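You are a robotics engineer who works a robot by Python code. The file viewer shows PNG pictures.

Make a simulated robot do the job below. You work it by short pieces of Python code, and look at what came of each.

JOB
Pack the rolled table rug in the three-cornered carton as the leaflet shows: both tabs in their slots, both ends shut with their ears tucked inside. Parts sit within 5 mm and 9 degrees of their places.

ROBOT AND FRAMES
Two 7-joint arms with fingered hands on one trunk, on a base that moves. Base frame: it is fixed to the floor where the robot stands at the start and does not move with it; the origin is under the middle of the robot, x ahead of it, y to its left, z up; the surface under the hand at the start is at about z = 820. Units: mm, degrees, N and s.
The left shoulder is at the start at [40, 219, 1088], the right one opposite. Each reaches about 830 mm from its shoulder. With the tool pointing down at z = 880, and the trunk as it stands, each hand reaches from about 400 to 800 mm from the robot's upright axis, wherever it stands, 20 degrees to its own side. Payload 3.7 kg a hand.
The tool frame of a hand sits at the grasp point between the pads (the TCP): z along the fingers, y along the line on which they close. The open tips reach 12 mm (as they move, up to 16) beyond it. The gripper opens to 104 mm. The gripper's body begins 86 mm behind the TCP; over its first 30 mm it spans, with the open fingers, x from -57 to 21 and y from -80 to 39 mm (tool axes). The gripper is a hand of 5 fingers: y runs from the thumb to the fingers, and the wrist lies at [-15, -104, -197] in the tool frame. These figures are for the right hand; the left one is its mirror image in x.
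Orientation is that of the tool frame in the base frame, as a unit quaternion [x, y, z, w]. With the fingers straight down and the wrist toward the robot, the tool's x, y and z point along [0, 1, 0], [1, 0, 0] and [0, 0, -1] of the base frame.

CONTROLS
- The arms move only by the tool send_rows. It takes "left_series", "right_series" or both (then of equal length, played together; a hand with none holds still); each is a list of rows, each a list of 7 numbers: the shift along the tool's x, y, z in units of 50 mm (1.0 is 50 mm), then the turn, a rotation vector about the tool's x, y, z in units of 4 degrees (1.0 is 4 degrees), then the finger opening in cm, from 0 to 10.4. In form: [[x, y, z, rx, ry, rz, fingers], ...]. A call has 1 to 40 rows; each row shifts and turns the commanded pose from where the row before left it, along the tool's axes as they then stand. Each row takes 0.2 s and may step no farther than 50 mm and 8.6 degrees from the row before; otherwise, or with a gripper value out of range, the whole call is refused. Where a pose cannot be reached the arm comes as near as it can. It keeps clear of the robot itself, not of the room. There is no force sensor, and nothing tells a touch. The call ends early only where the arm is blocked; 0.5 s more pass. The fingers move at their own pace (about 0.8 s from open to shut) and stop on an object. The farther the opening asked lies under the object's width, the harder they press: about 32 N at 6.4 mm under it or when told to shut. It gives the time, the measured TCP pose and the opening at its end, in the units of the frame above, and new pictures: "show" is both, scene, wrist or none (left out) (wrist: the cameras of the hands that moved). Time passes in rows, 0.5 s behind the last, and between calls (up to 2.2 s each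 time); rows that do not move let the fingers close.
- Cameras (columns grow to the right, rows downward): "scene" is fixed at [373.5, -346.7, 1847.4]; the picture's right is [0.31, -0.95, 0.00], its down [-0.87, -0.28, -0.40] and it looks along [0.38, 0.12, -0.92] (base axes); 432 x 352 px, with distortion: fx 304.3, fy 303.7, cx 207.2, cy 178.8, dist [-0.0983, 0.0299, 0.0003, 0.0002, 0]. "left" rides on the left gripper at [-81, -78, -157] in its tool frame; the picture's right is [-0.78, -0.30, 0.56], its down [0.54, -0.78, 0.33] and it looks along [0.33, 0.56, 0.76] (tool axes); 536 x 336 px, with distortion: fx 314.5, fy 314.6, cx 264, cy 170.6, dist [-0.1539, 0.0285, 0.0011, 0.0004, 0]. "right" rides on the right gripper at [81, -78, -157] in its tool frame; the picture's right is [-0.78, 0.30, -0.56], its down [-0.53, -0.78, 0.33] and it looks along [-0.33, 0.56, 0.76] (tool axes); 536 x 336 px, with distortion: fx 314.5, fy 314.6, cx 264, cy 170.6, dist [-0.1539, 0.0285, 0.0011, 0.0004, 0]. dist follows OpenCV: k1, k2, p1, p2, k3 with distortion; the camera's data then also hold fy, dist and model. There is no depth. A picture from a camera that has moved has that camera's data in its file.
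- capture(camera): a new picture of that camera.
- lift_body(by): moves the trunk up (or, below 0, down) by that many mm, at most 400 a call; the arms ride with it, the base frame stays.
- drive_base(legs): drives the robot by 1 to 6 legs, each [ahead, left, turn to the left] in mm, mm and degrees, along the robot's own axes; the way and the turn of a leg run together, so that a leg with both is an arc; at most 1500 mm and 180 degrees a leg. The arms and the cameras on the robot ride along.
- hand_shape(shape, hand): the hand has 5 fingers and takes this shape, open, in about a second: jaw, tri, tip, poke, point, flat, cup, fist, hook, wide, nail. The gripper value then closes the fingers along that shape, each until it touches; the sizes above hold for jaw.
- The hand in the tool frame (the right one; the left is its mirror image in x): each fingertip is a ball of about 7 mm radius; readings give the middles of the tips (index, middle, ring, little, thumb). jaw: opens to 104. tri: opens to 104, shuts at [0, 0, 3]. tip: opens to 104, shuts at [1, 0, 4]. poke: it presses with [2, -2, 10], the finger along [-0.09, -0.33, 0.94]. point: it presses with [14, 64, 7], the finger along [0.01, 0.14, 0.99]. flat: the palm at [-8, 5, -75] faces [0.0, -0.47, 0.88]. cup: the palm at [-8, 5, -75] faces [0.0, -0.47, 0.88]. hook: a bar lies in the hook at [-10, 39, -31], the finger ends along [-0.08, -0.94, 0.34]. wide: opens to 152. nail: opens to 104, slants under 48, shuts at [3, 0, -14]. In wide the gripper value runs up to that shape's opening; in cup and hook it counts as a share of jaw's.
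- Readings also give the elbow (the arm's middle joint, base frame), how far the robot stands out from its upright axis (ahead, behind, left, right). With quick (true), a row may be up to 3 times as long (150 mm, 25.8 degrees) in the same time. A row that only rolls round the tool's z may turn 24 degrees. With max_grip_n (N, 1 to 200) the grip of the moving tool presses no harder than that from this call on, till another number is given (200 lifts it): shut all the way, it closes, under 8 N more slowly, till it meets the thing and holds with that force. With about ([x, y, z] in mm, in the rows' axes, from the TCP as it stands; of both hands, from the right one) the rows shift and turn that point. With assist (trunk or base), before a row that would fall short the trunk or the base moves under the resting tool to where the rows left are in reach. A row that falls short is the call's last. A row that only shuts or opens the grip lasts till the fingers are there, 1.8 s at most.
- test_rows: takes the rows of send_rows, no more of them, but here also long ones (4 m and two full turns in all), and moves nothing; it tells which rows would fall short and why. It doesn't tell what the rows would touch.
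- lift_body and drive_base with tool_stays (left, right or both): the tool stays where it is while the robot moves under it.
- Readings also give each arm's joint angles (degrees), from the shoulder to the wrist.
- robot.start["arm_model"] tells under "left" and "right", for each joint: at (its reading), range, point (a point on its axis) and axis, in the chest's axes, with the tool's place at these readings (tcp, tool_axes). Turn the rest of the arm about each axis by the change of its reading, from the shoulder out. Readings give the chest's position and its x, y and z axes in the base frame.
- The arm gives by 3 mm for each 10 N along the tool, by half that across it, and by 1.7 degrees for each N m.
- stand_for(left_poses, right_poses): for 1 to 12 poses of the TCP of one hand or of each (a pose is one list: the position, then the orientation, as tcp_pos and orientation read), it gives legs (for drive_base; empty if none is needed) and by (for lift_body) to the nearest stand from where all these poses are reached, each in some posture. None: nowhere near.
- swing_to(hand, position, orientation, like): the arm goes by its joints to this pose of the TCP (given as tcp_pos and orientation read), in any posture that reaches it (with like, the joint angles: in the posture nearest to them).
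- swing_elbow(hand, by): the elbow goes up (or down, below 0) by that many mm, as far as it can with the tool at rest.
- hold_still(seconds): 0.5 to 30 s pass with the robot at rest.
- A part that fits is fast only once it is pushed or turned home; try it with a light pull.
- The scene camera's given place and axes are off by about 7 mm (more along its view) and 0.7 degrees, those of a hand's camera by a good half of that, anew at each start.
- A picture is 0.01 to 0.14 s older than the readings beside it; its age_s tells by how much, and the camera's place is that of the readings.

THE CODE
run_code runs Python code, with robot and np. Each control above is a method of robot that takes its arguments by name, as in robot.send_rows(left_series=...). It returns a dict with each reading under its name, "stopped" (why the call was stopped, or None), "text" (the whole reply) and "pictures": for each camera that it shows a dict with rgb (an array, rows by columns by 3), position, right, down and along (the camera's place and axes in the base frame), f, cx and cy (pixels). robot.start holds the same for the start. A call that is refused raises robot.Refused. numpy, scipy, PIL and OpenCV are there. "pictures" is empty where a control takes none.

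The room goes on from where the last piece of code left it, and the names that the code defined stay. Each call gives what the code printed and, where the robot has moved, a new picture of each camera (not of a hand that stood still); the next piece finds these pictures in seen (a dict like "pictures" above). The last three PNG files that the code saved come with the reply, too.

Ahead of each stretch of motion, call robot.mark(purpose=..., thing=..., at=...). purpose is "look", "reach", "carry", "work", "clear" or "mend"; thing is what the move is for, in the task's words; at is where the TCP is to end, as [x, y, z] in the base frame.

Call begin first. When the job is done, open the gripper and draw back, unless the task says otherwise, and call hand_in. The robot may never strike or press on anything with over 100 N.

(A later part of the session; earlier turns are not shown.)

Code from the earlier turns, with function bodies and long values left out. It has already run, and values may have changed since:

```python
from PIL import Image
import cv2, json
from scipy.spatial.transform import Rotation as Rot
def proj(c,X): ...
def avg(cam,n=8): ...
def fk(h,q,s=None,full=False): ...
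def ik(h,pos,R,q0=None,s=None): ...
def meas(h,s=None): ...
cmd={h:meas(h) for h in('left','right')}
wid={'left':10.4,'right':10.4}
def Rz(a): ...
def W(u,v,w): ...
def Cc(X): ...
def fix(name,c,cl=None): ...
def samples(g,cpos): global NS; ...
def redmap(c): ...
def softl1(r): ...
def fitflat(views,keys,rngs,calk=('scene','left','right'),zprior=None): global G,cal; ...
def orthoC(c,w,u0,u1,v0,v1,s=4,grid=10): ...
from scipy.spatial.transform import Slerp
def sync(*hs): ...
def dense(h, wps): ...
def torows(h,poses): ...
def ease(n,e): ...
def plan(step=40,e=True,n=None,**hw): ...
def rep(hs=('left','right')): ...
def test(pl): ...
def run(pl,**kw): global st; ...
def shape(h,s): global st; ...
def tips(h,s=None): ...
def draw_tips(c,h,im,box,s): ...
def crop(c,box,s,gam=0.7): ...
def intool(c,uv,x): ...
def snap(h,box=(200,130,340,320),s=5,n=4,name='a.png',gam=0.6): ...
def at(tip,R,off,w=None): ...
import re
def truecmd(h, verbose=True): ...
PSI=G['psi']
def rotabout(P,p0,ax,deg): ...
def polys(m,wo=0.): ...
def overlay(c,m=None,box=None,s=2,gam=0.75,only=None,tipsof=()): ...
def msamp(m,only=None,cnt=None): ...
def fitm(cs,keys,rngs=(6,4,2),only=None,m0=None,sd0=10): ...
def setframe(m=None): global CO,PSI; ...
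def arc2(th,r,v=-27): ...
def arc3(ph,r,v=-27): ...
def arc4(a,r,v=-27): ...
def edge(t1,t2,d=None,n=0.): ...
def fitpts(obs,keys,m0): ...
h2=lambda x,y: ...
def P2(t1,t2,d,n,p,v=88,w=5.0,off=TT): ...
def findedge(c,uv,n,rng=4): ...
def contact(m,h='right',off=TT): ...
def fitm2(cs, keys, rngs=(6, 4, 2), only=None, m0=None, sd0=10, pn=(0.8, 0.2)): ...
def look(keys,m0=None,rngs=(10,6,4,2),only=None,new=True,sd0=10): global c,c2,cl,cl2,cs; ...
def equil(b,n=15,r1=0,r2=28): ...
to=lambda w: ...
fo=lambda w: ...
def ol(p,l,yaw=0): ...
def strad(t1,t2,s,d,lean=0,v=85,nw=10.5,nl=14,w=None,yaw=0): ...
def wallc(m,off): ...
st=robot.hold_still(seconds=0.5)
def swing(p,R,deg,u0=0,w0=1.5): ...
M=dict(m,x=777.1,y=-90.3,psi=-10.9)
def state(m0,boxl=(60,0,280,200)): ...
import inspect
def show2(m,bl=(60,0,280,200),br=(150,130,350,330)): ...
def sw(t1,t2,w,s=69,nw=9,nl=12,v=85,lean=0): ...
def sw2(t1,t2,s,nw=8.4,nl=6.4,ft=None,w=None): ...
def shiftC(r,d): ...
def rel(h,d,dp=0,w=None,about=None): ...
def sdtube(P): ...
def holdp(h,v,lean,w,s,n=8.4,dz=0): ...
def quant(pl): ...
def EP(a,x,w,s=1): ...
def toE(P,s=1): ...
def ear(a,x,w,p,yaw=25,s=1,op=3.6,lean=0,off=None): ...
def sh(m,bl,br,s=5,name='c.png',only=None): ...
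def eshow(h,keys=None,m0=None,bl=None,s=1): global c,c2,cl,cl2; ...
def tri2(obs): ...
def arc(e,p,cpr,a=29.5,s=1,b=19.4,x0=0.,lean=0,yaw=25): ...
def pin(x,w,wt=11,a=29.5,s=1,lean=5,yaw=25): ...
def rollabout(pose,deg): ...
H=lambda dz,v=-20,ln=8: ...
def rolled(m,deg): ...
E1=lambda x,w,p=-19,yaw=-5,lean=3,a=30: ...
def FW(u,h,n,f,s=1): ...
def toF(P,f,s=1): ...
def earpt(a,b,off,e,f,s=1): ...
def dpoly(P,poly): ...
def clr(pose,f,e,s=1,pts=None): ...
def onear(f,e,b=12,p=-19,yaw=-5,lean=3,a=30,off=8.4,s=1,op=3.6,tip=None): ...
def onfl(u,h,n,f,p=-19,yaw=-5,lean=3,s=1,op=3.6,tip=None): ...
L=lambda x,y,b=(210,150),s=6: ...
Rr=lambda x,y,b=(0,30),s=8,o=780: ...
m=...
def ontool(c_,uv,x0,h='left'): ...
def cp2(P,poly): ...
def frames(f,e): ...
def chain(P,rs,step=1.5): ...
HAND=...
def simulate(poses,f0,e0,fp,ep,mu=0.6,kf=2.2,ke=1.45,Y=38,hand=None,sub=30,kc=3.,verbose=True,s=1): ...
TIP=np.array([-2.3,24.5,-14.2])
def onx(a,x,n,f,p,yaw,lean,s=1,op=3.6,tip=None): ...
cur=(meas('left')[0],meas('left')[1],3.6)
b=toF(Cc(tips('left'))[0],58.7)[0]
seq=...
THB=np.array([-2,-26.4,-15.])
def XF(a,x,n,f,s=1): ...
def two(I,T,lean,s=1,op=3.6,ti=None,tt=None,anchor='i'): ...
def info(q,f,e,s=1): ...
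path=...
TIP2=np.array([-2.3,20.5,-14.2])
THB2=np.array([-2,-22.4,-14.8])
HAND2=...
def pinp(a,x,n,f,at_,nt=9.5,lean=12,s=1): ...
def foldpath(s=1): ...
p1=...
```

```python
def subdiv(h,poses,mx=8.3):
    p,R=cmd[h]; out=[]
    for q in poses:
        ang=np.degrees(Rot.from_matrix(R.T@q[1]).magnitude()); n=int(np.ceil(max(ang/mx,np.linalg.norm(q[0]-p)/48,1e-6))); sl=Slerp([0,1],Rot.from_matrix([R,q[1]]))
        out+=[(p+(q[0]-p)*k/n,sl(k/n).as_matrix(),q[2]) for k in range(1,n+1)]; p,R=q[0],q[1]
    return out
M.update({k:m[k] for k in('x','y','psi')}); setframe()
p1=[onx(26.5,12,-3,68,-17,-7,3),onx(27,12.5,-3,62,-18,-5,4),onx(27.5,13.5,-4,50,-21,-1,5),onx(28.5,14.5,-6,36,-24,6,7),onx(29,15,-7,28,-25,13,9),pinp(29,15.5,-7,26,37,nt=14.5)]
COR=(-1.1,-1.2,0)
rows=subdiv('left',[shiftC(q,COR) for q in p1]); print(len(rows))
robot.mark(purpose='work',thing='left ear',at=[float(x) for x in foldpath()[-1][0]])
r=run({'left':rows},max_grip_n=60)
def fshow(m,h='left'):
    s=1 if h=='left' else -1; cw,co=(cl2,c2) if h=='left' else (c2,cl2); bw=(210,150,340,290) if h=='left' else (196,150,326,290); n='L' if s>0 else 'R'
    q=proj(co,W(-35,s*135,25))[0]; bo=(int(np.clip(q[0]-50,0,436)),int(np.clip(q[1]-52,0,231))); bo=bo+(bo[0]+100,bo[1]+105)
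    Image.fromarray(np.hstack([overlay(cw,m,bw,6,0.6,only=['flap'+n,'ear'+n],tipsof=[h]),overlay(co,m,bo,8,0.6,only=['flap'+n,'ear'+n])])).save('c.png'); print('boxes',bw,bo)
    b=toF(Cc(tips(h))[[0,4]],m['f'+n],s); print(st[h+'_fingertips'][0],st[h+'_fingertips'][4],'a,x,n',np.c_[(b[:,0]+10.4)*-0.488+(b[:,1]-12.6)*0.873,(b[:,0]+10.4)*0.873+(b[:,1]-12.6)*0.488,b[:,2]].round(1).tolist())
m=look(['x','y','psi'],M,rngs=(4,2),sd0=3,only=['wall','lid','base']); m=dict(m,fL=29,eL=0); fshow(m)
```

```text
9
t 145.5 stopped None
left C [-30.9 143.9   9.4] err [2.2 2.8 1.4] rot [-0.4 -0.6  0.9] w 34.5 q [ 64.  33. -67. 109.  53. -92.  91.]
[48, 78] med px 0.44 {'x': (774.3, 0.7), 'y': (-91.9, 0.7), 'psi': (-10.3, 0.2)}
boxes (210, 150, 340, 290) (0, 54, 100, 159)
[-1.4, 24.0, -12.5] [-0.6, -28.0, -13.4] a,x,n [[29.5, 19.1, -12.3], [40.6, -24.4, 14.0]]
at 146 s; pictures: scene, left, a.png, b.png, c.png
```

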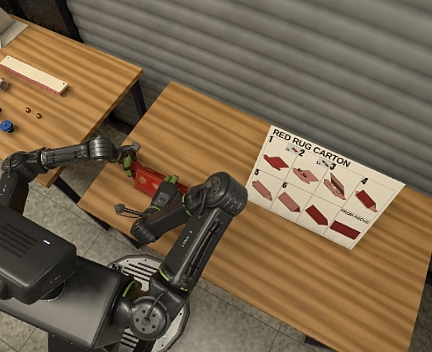

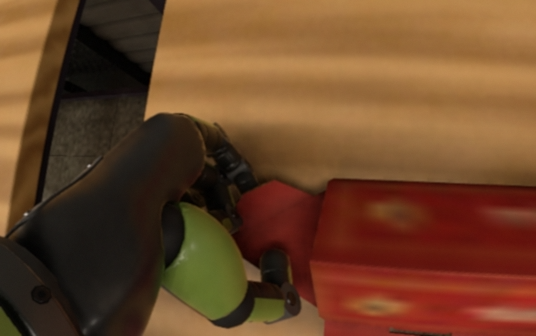

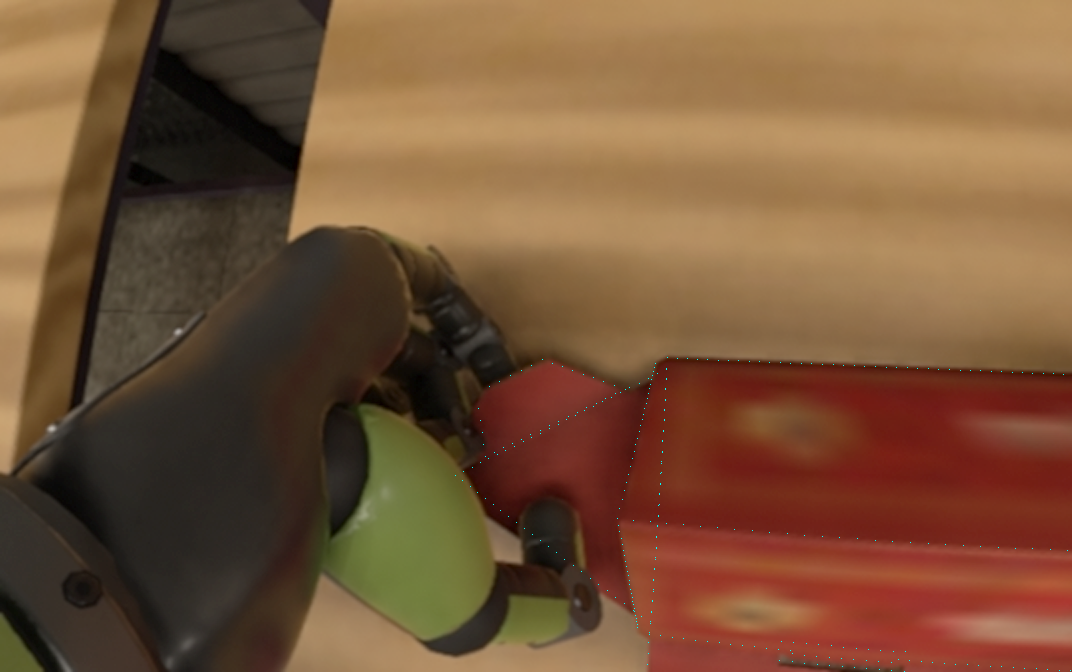

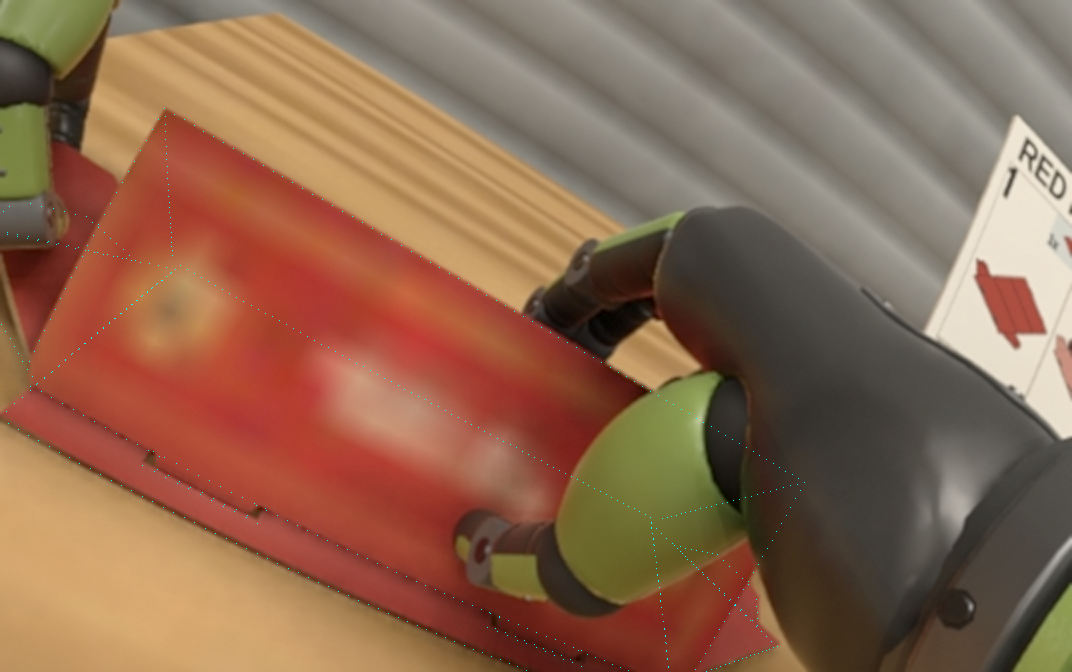

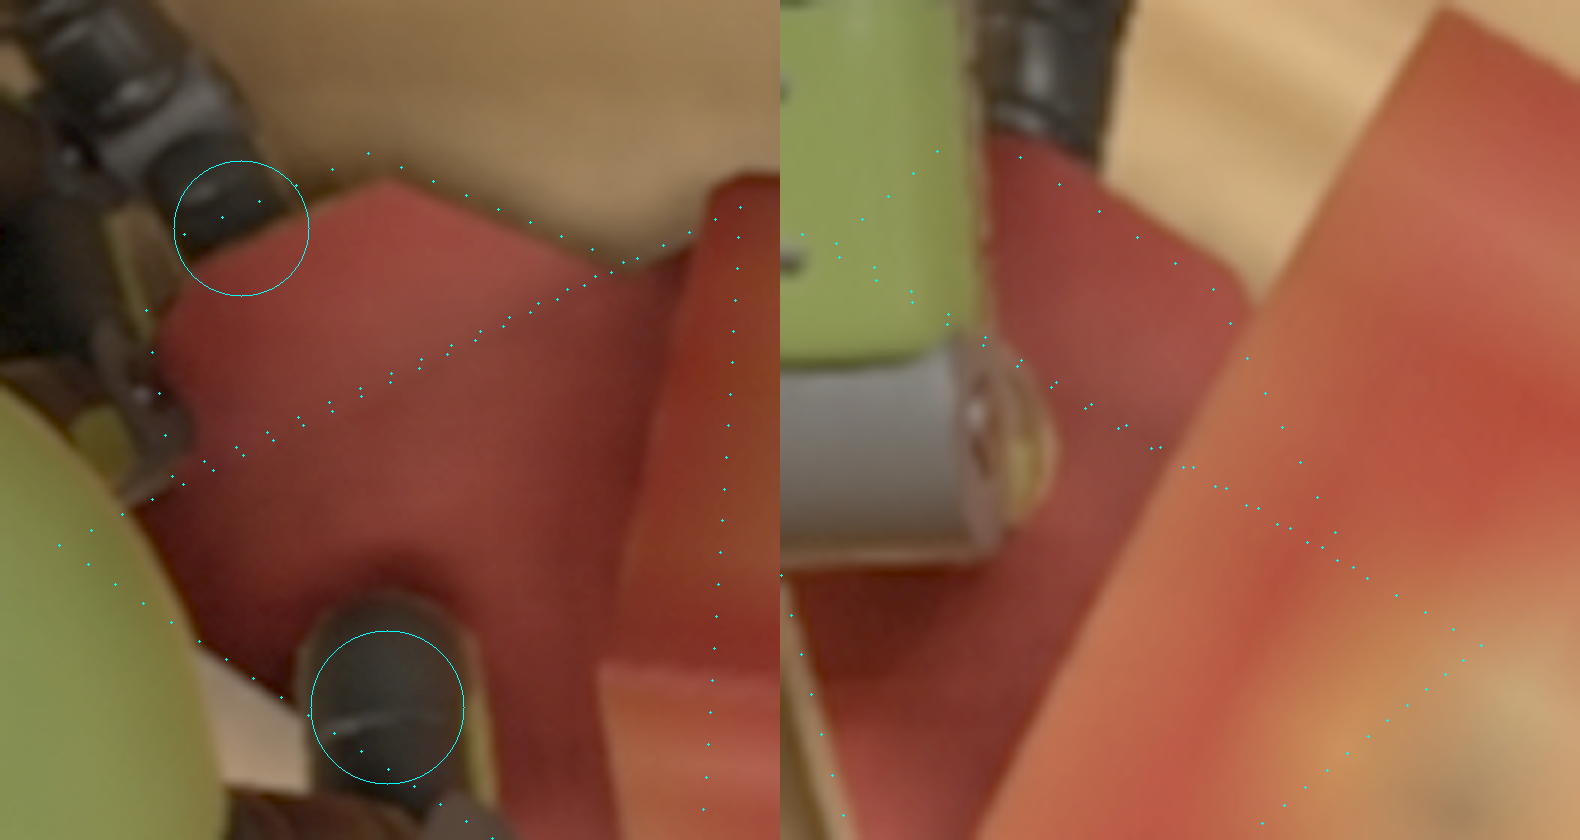

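```python
print(wid,[round(q[2],2) for q in rows]); print(st['text'][:700])
t=robot.test_rows(left_series=[[0,0,0,0,0,0,2.8]])['text']; print(t)
T=np.array(json.loads(re.search(r'base frame\): (\[\[.*\]\])',t).group(1))); print(((T-cmd['left'][0])@cmd['left'][1]).round(1))
m=fitpts([(cl2,'earL',1,L(388,178)),(cl2,'earL',0,L(625,272)),(c2,'earL',1,Rr(1238,268,(0,54)))],['fL','eL'],m)
cl=fix('left',avg('left',8)); Image.fromarray(crop(cl,(195,150,315,290),8,0.45)).save('a.png')
cur=(meas('left')[0],meas('left')[1],3.6); simulate([cur,cur],m['fL'],0,m['fL'],0,sub=1)
```

```text
{'left': 2.8, 'right': 4.6} [3.6, 3.6, 3.6, 3.6, 3.6, 3.6, 2.8, 2.8, 2.8]
t: 145.5
left_tcp_pos: [768.5, 56.9, 827.9]
left_orientation: [0.556, 0.808, -0.195, -0.006]
left_width: 34.5
left_shape: nail
left_fingertips: [[-1.4, 24.0, -12.5], [8.9, -4.6, -47.9], [24.8, -6.6, -55.9], [36.2, -8.0, -61.9], [-0.6, -28.0, -13.4]]
left_joint angles: [63.5, 33.1, -67.1, 108.6, 52.8, -92.3, 91.3]
left_elbow: [594.8, 359.5, 977.0]
right_tcp_pos: [719.4, -101.7, 863.7]
right_orientation: [0.733, 0.636, 0.201, 0.134]
right_width: 47.2
right_shape: tri
right_fingertips: [[8.9, 32.5, 3.7], [-9.4, 32.0, 5.1], [-24.7, -5.2, -63.2], [-37.4, -6.0, -67.9], [-0.2, -30.3, 2.9]]
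right_joint angles: [108.7, 15.6, -135.7, 138.9, -157.6, 97.4, -31.2]
right_elbow: [635.7, -309.3, 1177.7]
lef
every row is in reach
left fingertips at the last pose, as now bent (base frame): [[790.0, 63.0, 832.0], [771.0, 76.0, 870.0], [764.0, 92.0, 874.0], [761.0, 103.0, 879.0], [749.0, 50.0, 848.0]]
[[ -2.3  22.3 -13.4]
 [  9.1  -3.4 -47.8]
 [ 25.4  -6.3 -54.6]
 [ 35.5  -7.4 -61.8]
 [ -2.1 -23.6 -14.5]]
{'fL': 21.6, 'eL': 33.4} [ 0.1 -0.1 -1.1 -1.4  0.1  0.1]
0 f 25 e 2 rest 22 0 A: dv 32.2 D 5.1  idx-ear:0.2N([30.0, 19.0], '')
1 f 25 e 2 rest 22 0 A: dv 32.2 D 5.1  idx-ear:0.2N([30.0, 19.0], '')
at 146 s; pictures: scene, a.png
```

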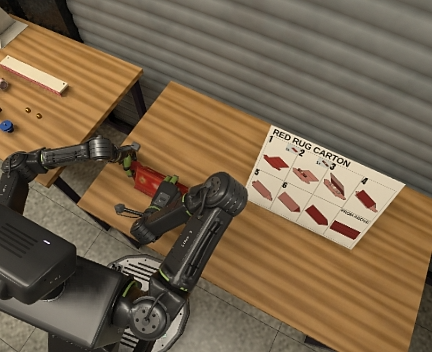

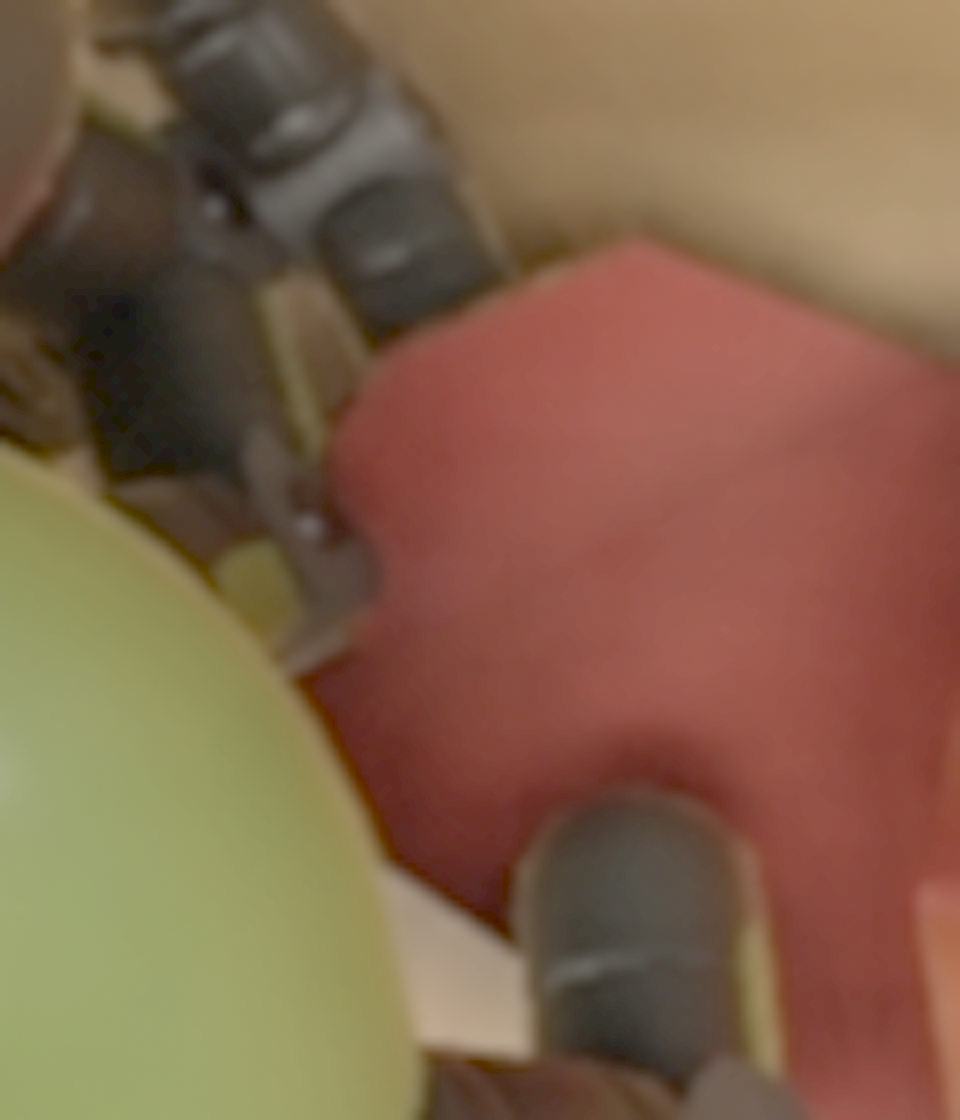

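```python
for f0,e0 in((29,5),(22,30)):
    mm=look(['fL','eL'],dict(m,fL=f0,eL=e0),rngs=(5,3,2),only=['flapL','earL','wall','lid','base'],new=(f0==29))
fshow(mm)
for k in range(3):
    t=robot.test_rows(left_series=[[0.003*k,0.003*k,0.003*k,0,0,0,2.8]])['text']; T=np.array(json.loads(re.search(r'base frame\): (\[\[.*\]\])',t).group(1))); print(((T-cmd['left'][0])@cmd['left'][1]).round(1)[[0,4]].tolist())
```

```text
[53, 86] med px 0.45 {'fL': (31.6, 1.2), 'eL': (1.6, 2.8)}
[52, 82] med px 0.46 {'fL': (23.2, 1.1), 'eL': (26.8, 4.8)}
boxes (210, 150, 340, 290) (0, 54, 100, 159)
[-1.4, 24.0, -12.5] [-0.6, -28.0, -13.4] a,x,n [[30.4, 19.6, -7.4], [39.2, -25.2, 17.6]]
[[-2.3, 22.3, -13.4], [-2.1, -23.6, -14.5]]
[[-2.7, 23.2, -13.6], [-1.9, -23.2, -13.5]]
[[-2.5, 23.6, -12.7], [-1.9, -23.2, -13.5]]
at 146 s; pictures: scene, a.png, b.png, c.png
```

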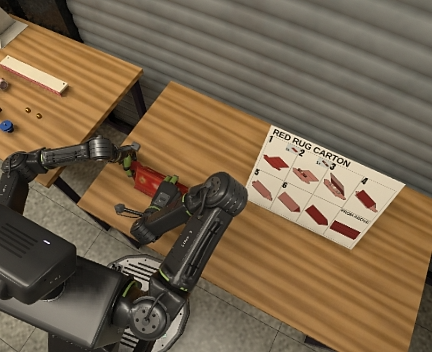

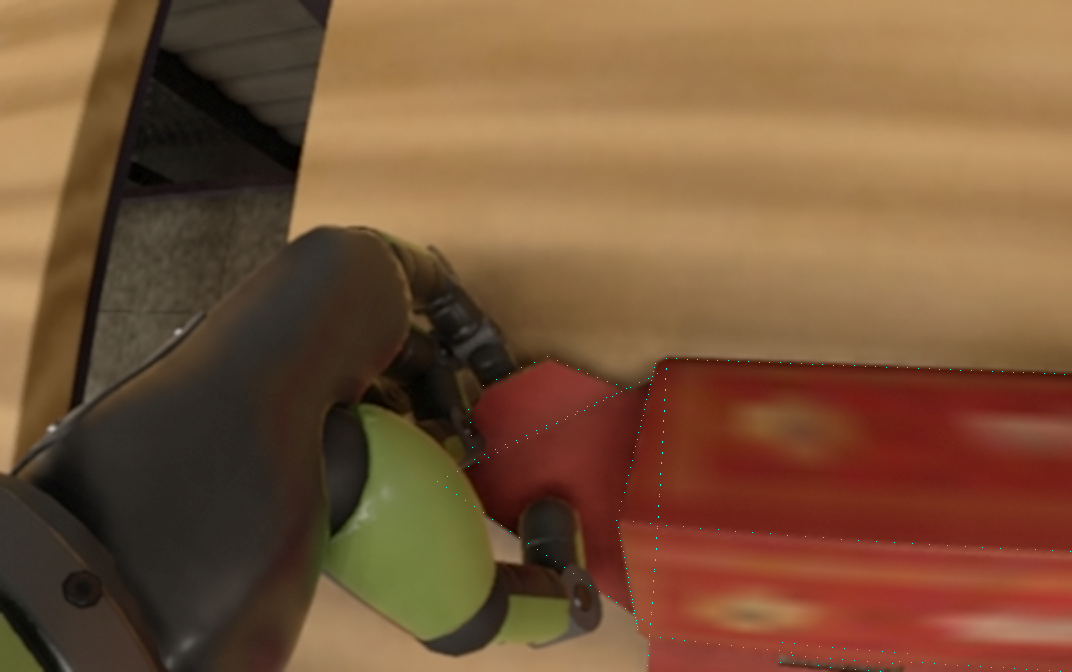

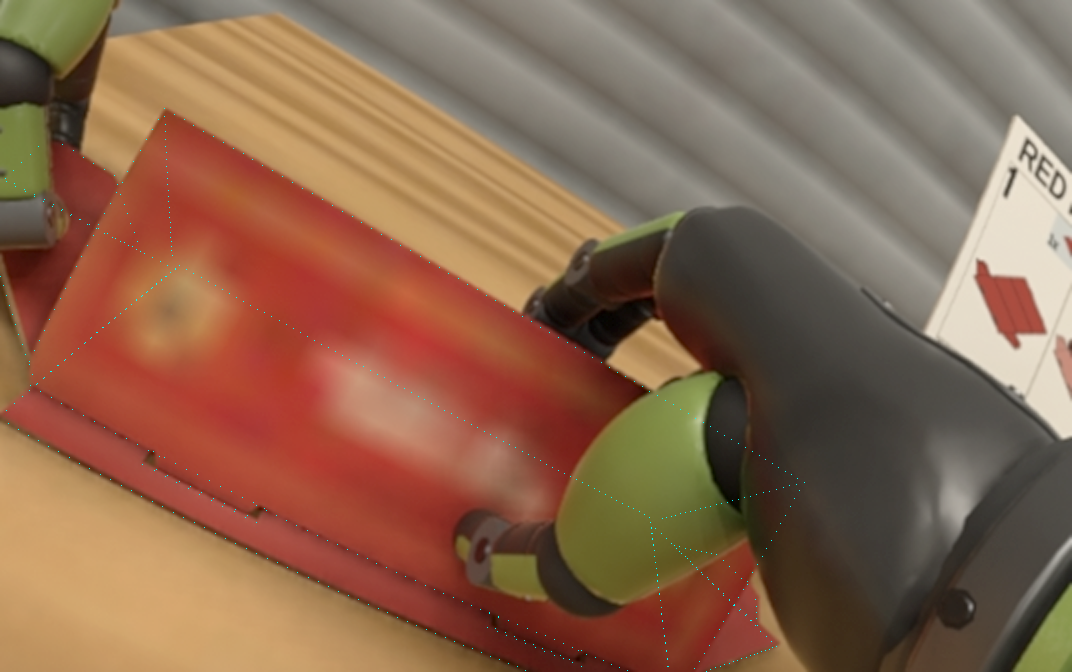

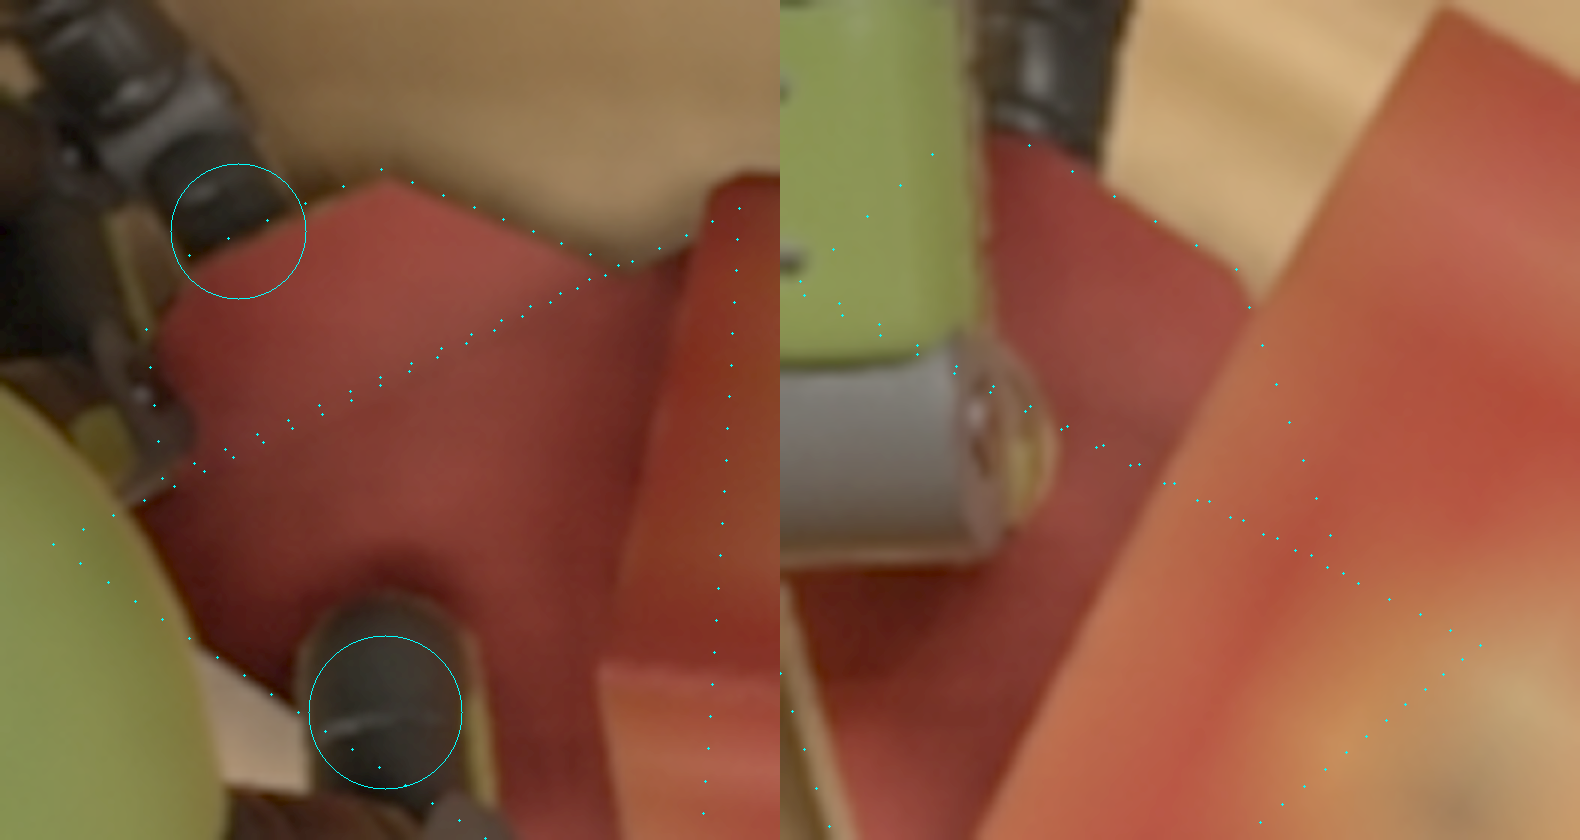

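```python
M.update(x=774.0,y=-91.0,psi=-10.2); setframe()
TIP2=np.array([-2.4,22.6,-13.5]); THB2=np.array([-2,-23.2,-14.])
fp_=foldpath()
rows=subdiv('left',[shiftC(q,COR) for q in fp_[:6]]); print(len(rows))
r=run({'left':rows})
def realtips(h):
    est=[]
    for k in range(3):
        d=np.array([.33,.33,-.33])*k; t=robot.test_rows(**{h+'_series':[[*(d/50),0,0,0,wid[h]]]})['text']; T=np.array(json.loads(re.search(r'base frame\): (\[\[.*\]\])',t).group(1))); est.append((T-cmd[h][0])@cmd[h][1]-d)
    return np.mean(est,0).round(1)
m=look(['x','y','psi'],M,rngs=(4,2),sd0=3,only=['wall','lid','base']); m=dict(m,fL=16,eL=90); fshow(m); print(realtips('left')[[0,4]].tolist())
```

```text
7
t 147.6 stopped None
left C [-36.9 140.1   8.7] err [1.8 1.4 3.3] rot [-0.5 -0.2  0.6] w 29.4 q [ 61.  36. -80. 126.  18. -91.  98.]
[34, 74] med px 0.39 {'x': (774.3, 0.7), 'y': (-92.3, 0.7), 'psi': (-9.6, 0.2)}
boxes (210, 150, 340, 290) (0, 54, 100, 159)
[-1.1, 22.1, -13.1] [-1.5, -21.2, -15.5] a,x,n [[31.7, 7.3, 12.6], [36.4, -35.9, 12.0]]
[[-3.3, 18.6, -14.7], [-2.4, -14.2, -17.4]]
at 148 s; pictures: scene, left, a.png, b.png, c.png
```

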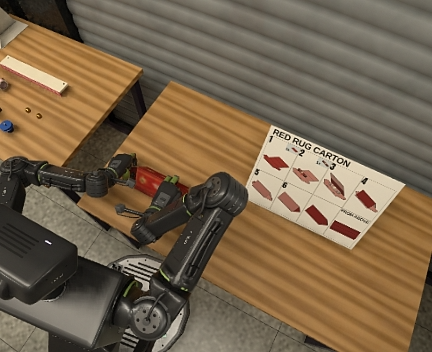

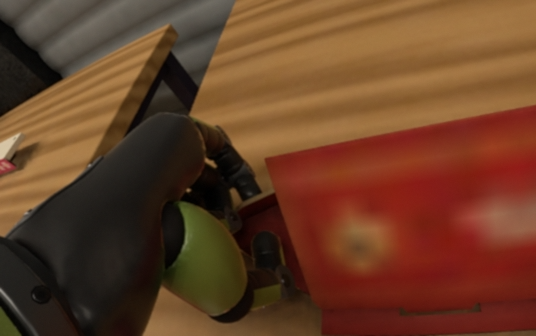

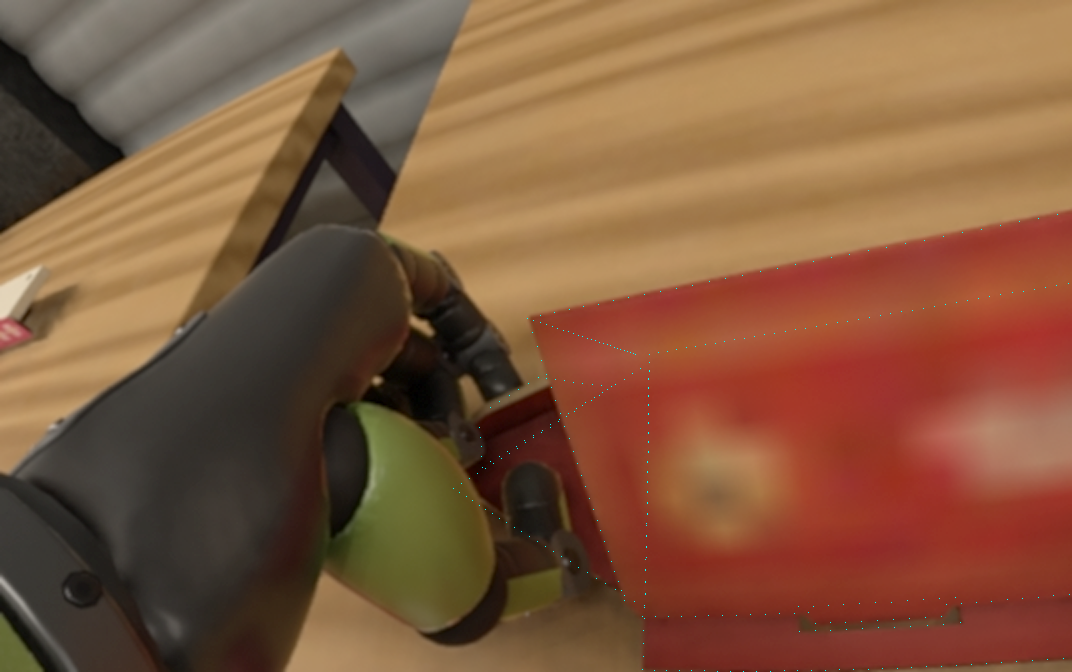

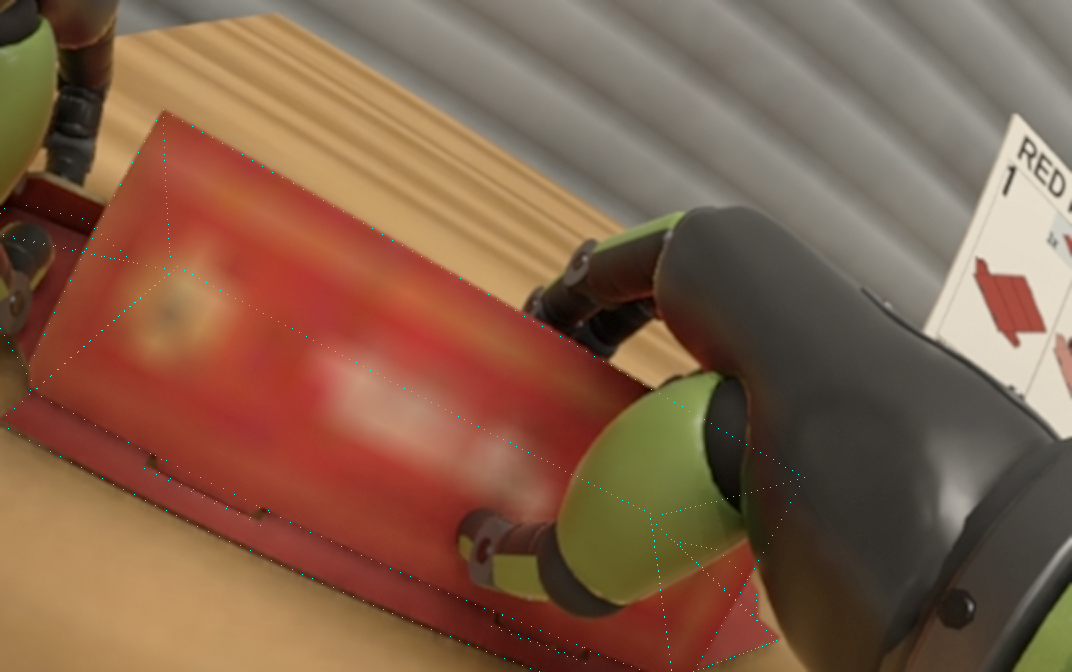

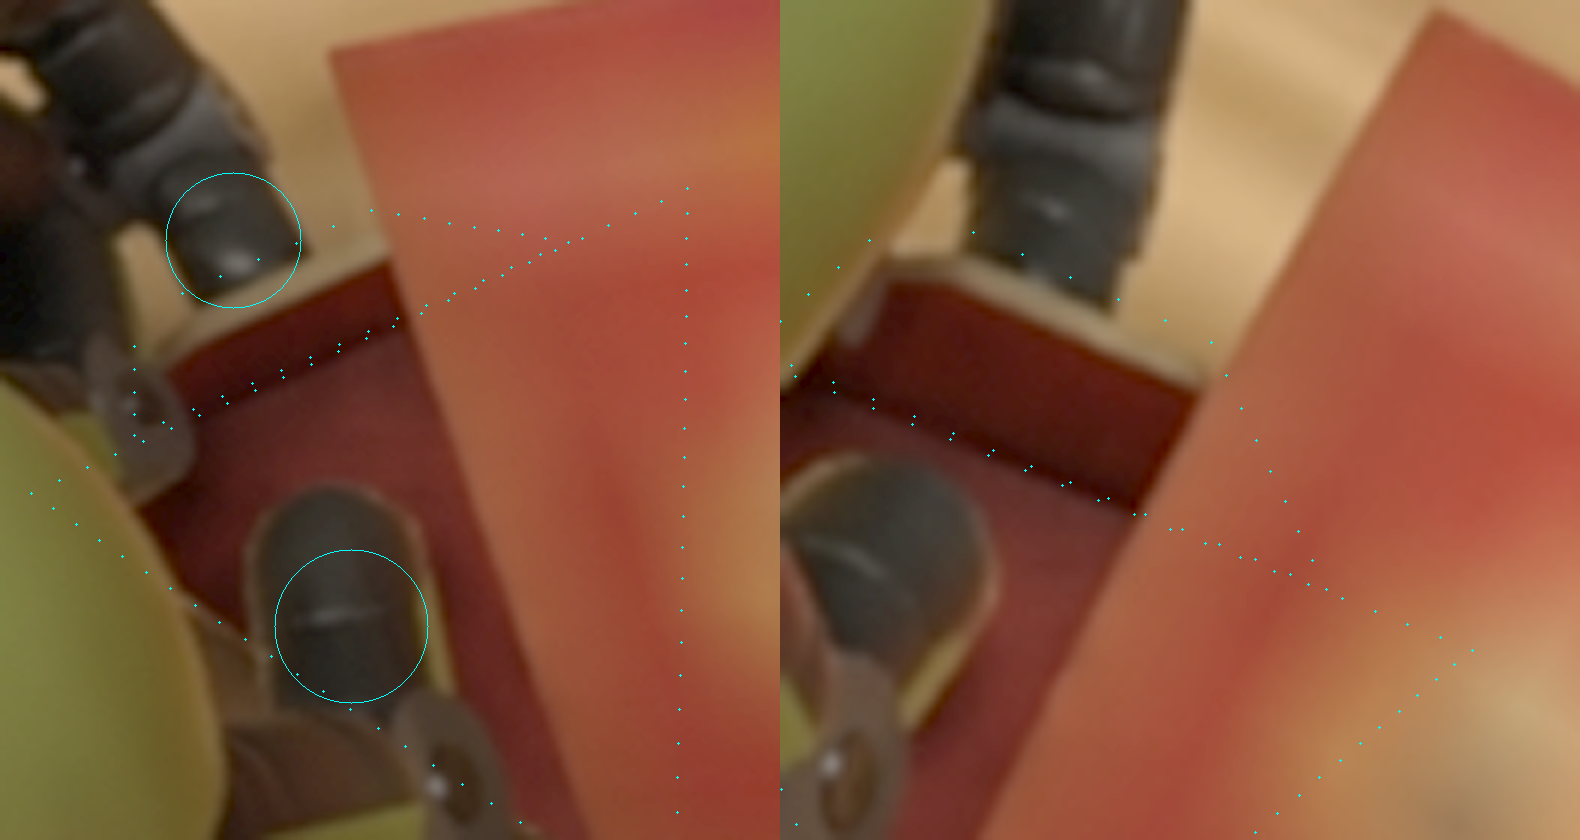

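```python
m=fitpts([(cl2,'earL',2,L(203,325)),(c2,'earL',2,Rr(950,265,(0,54))),(c2,'earL',1,Rr(1200,385,(0,54))),(cl2,'earL',1,L(385,248))],['eL'],dict(m,eL=105)); fshow(m)
print(realtips('left')[[0,4]].tolist())
```

```text
{'eL': 102.2} [-0.7  0.9  1.2  0.5  0.2 -0.8  0.8 -0.3]
boxes (210, 150, 340, 290) (0, 54, 100, 159)
[-1.1, 22.1, -13.1] [-1.5, -21.2, -15.5] a,x,n [[31.7, 7.3, 12.6], [36.4, -35.9, 12.0]]
[[-3.3, 18.6, -14.7], [-2.4, -14.2, -17.4]]
at 148 s; pictures: scene, c.png
```

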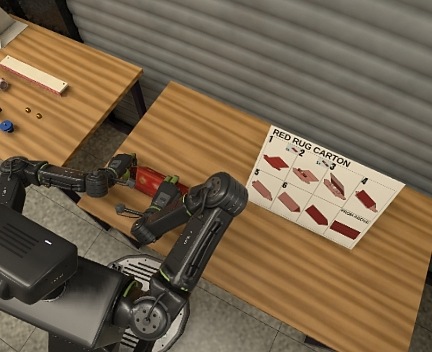

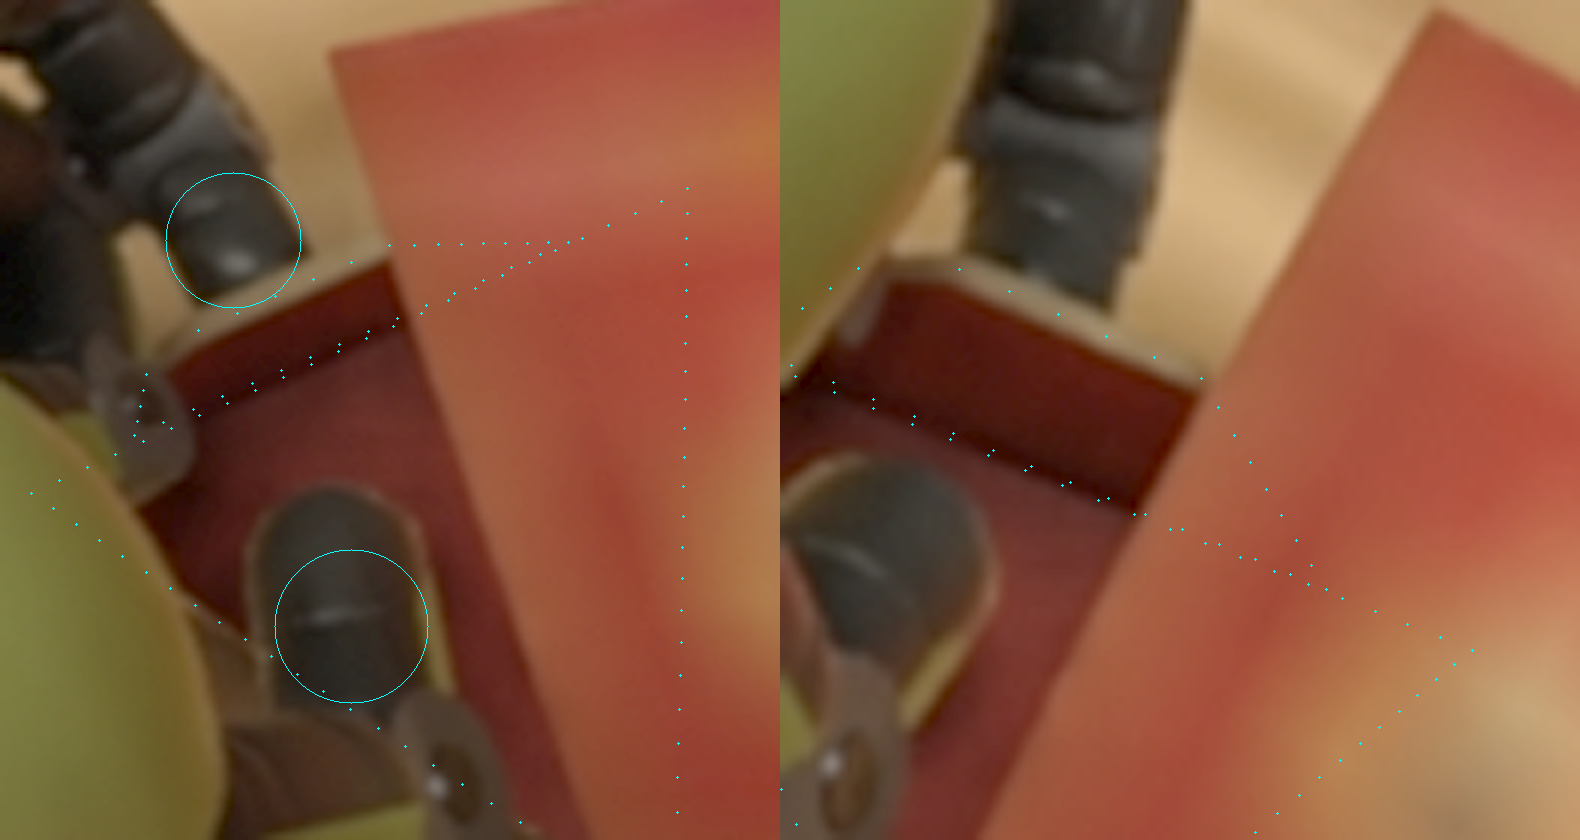

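```python
M.update(x=774.2,y=-91.5,psi=-9.9); setframe()
def mirror(q):
    Mi=np.diag([1,-1,1]); Rc_=Rz(PSI).T@q[1]; return (W(*(Mi@Cc(q[0]))),Rz(PSI)@Mi@Rc_@np.diag([-1,1,1]),q[2])
HL=lambda dz,v=20,ln=8:mirror(holdp('right',-v,ln,4.6,62,dz=dz))
ready=ear(30,29,9.5,-19,yaw=-5,lean=3,s=-1)
seqR=[rel('right',(0,0,25),w=6),(W(-45,-120,95),ol(5,8,0),8),(W(-30,-175,45),ol(-10,5,5),8),ready,ear(30,13.5,10.5,-19,yaw=-5,lean=3,s=-1),onfl(-14,39,-5.5,74,s=-1),onx(29,15,-7,28,-25,13,9,s=-1)]+foldpath(-1)
t=robot.test_rows(right_series=torows('right',subdiv('right',seqR,20)))['text']; print(t)
seqL=[rel('left',(8,6,25),w=3.6),(W(-45,150,90),ol(10,-8,10),8),HL(40,60),HL(10),HL(-7)]+[rollabout(HL(-7),12)]
t=robot.test_rows(left_series=torows('left',subdiv('left',seqL,20)))['text']; print(t)
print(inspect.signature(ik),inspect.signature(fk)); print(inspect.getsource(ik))
```

```text
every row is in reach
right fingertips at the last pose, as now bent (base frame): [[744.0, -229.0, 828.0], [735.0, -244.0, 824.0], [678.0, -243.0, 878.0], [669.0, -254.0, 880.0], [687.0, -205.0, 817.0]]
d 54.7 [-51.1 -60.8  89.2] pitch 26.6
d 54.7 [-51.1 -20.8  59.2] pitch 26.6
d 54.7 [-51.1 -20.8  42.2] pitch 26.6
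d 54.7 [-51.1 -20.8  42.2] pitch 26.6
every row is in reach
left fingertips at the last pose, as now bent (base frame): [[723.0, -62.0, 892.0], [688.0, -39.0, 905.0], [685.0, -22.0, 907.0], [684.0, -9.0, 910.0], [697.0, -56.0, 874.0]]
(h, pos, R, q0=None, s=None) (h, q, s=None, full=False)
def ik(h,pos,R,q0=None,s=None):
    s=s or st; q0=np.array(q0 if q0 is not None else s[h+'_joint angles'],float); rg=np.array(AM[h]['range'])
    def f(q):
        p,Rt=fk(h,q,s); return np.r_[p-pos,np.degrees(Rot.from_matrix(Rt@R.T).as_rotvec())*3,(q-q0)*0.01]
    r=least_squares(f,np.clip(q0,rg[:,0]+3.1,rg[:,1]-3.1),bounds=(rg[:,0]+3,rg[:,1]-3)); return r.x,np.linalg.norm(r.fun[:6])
at 148 s; pictures: scene
```

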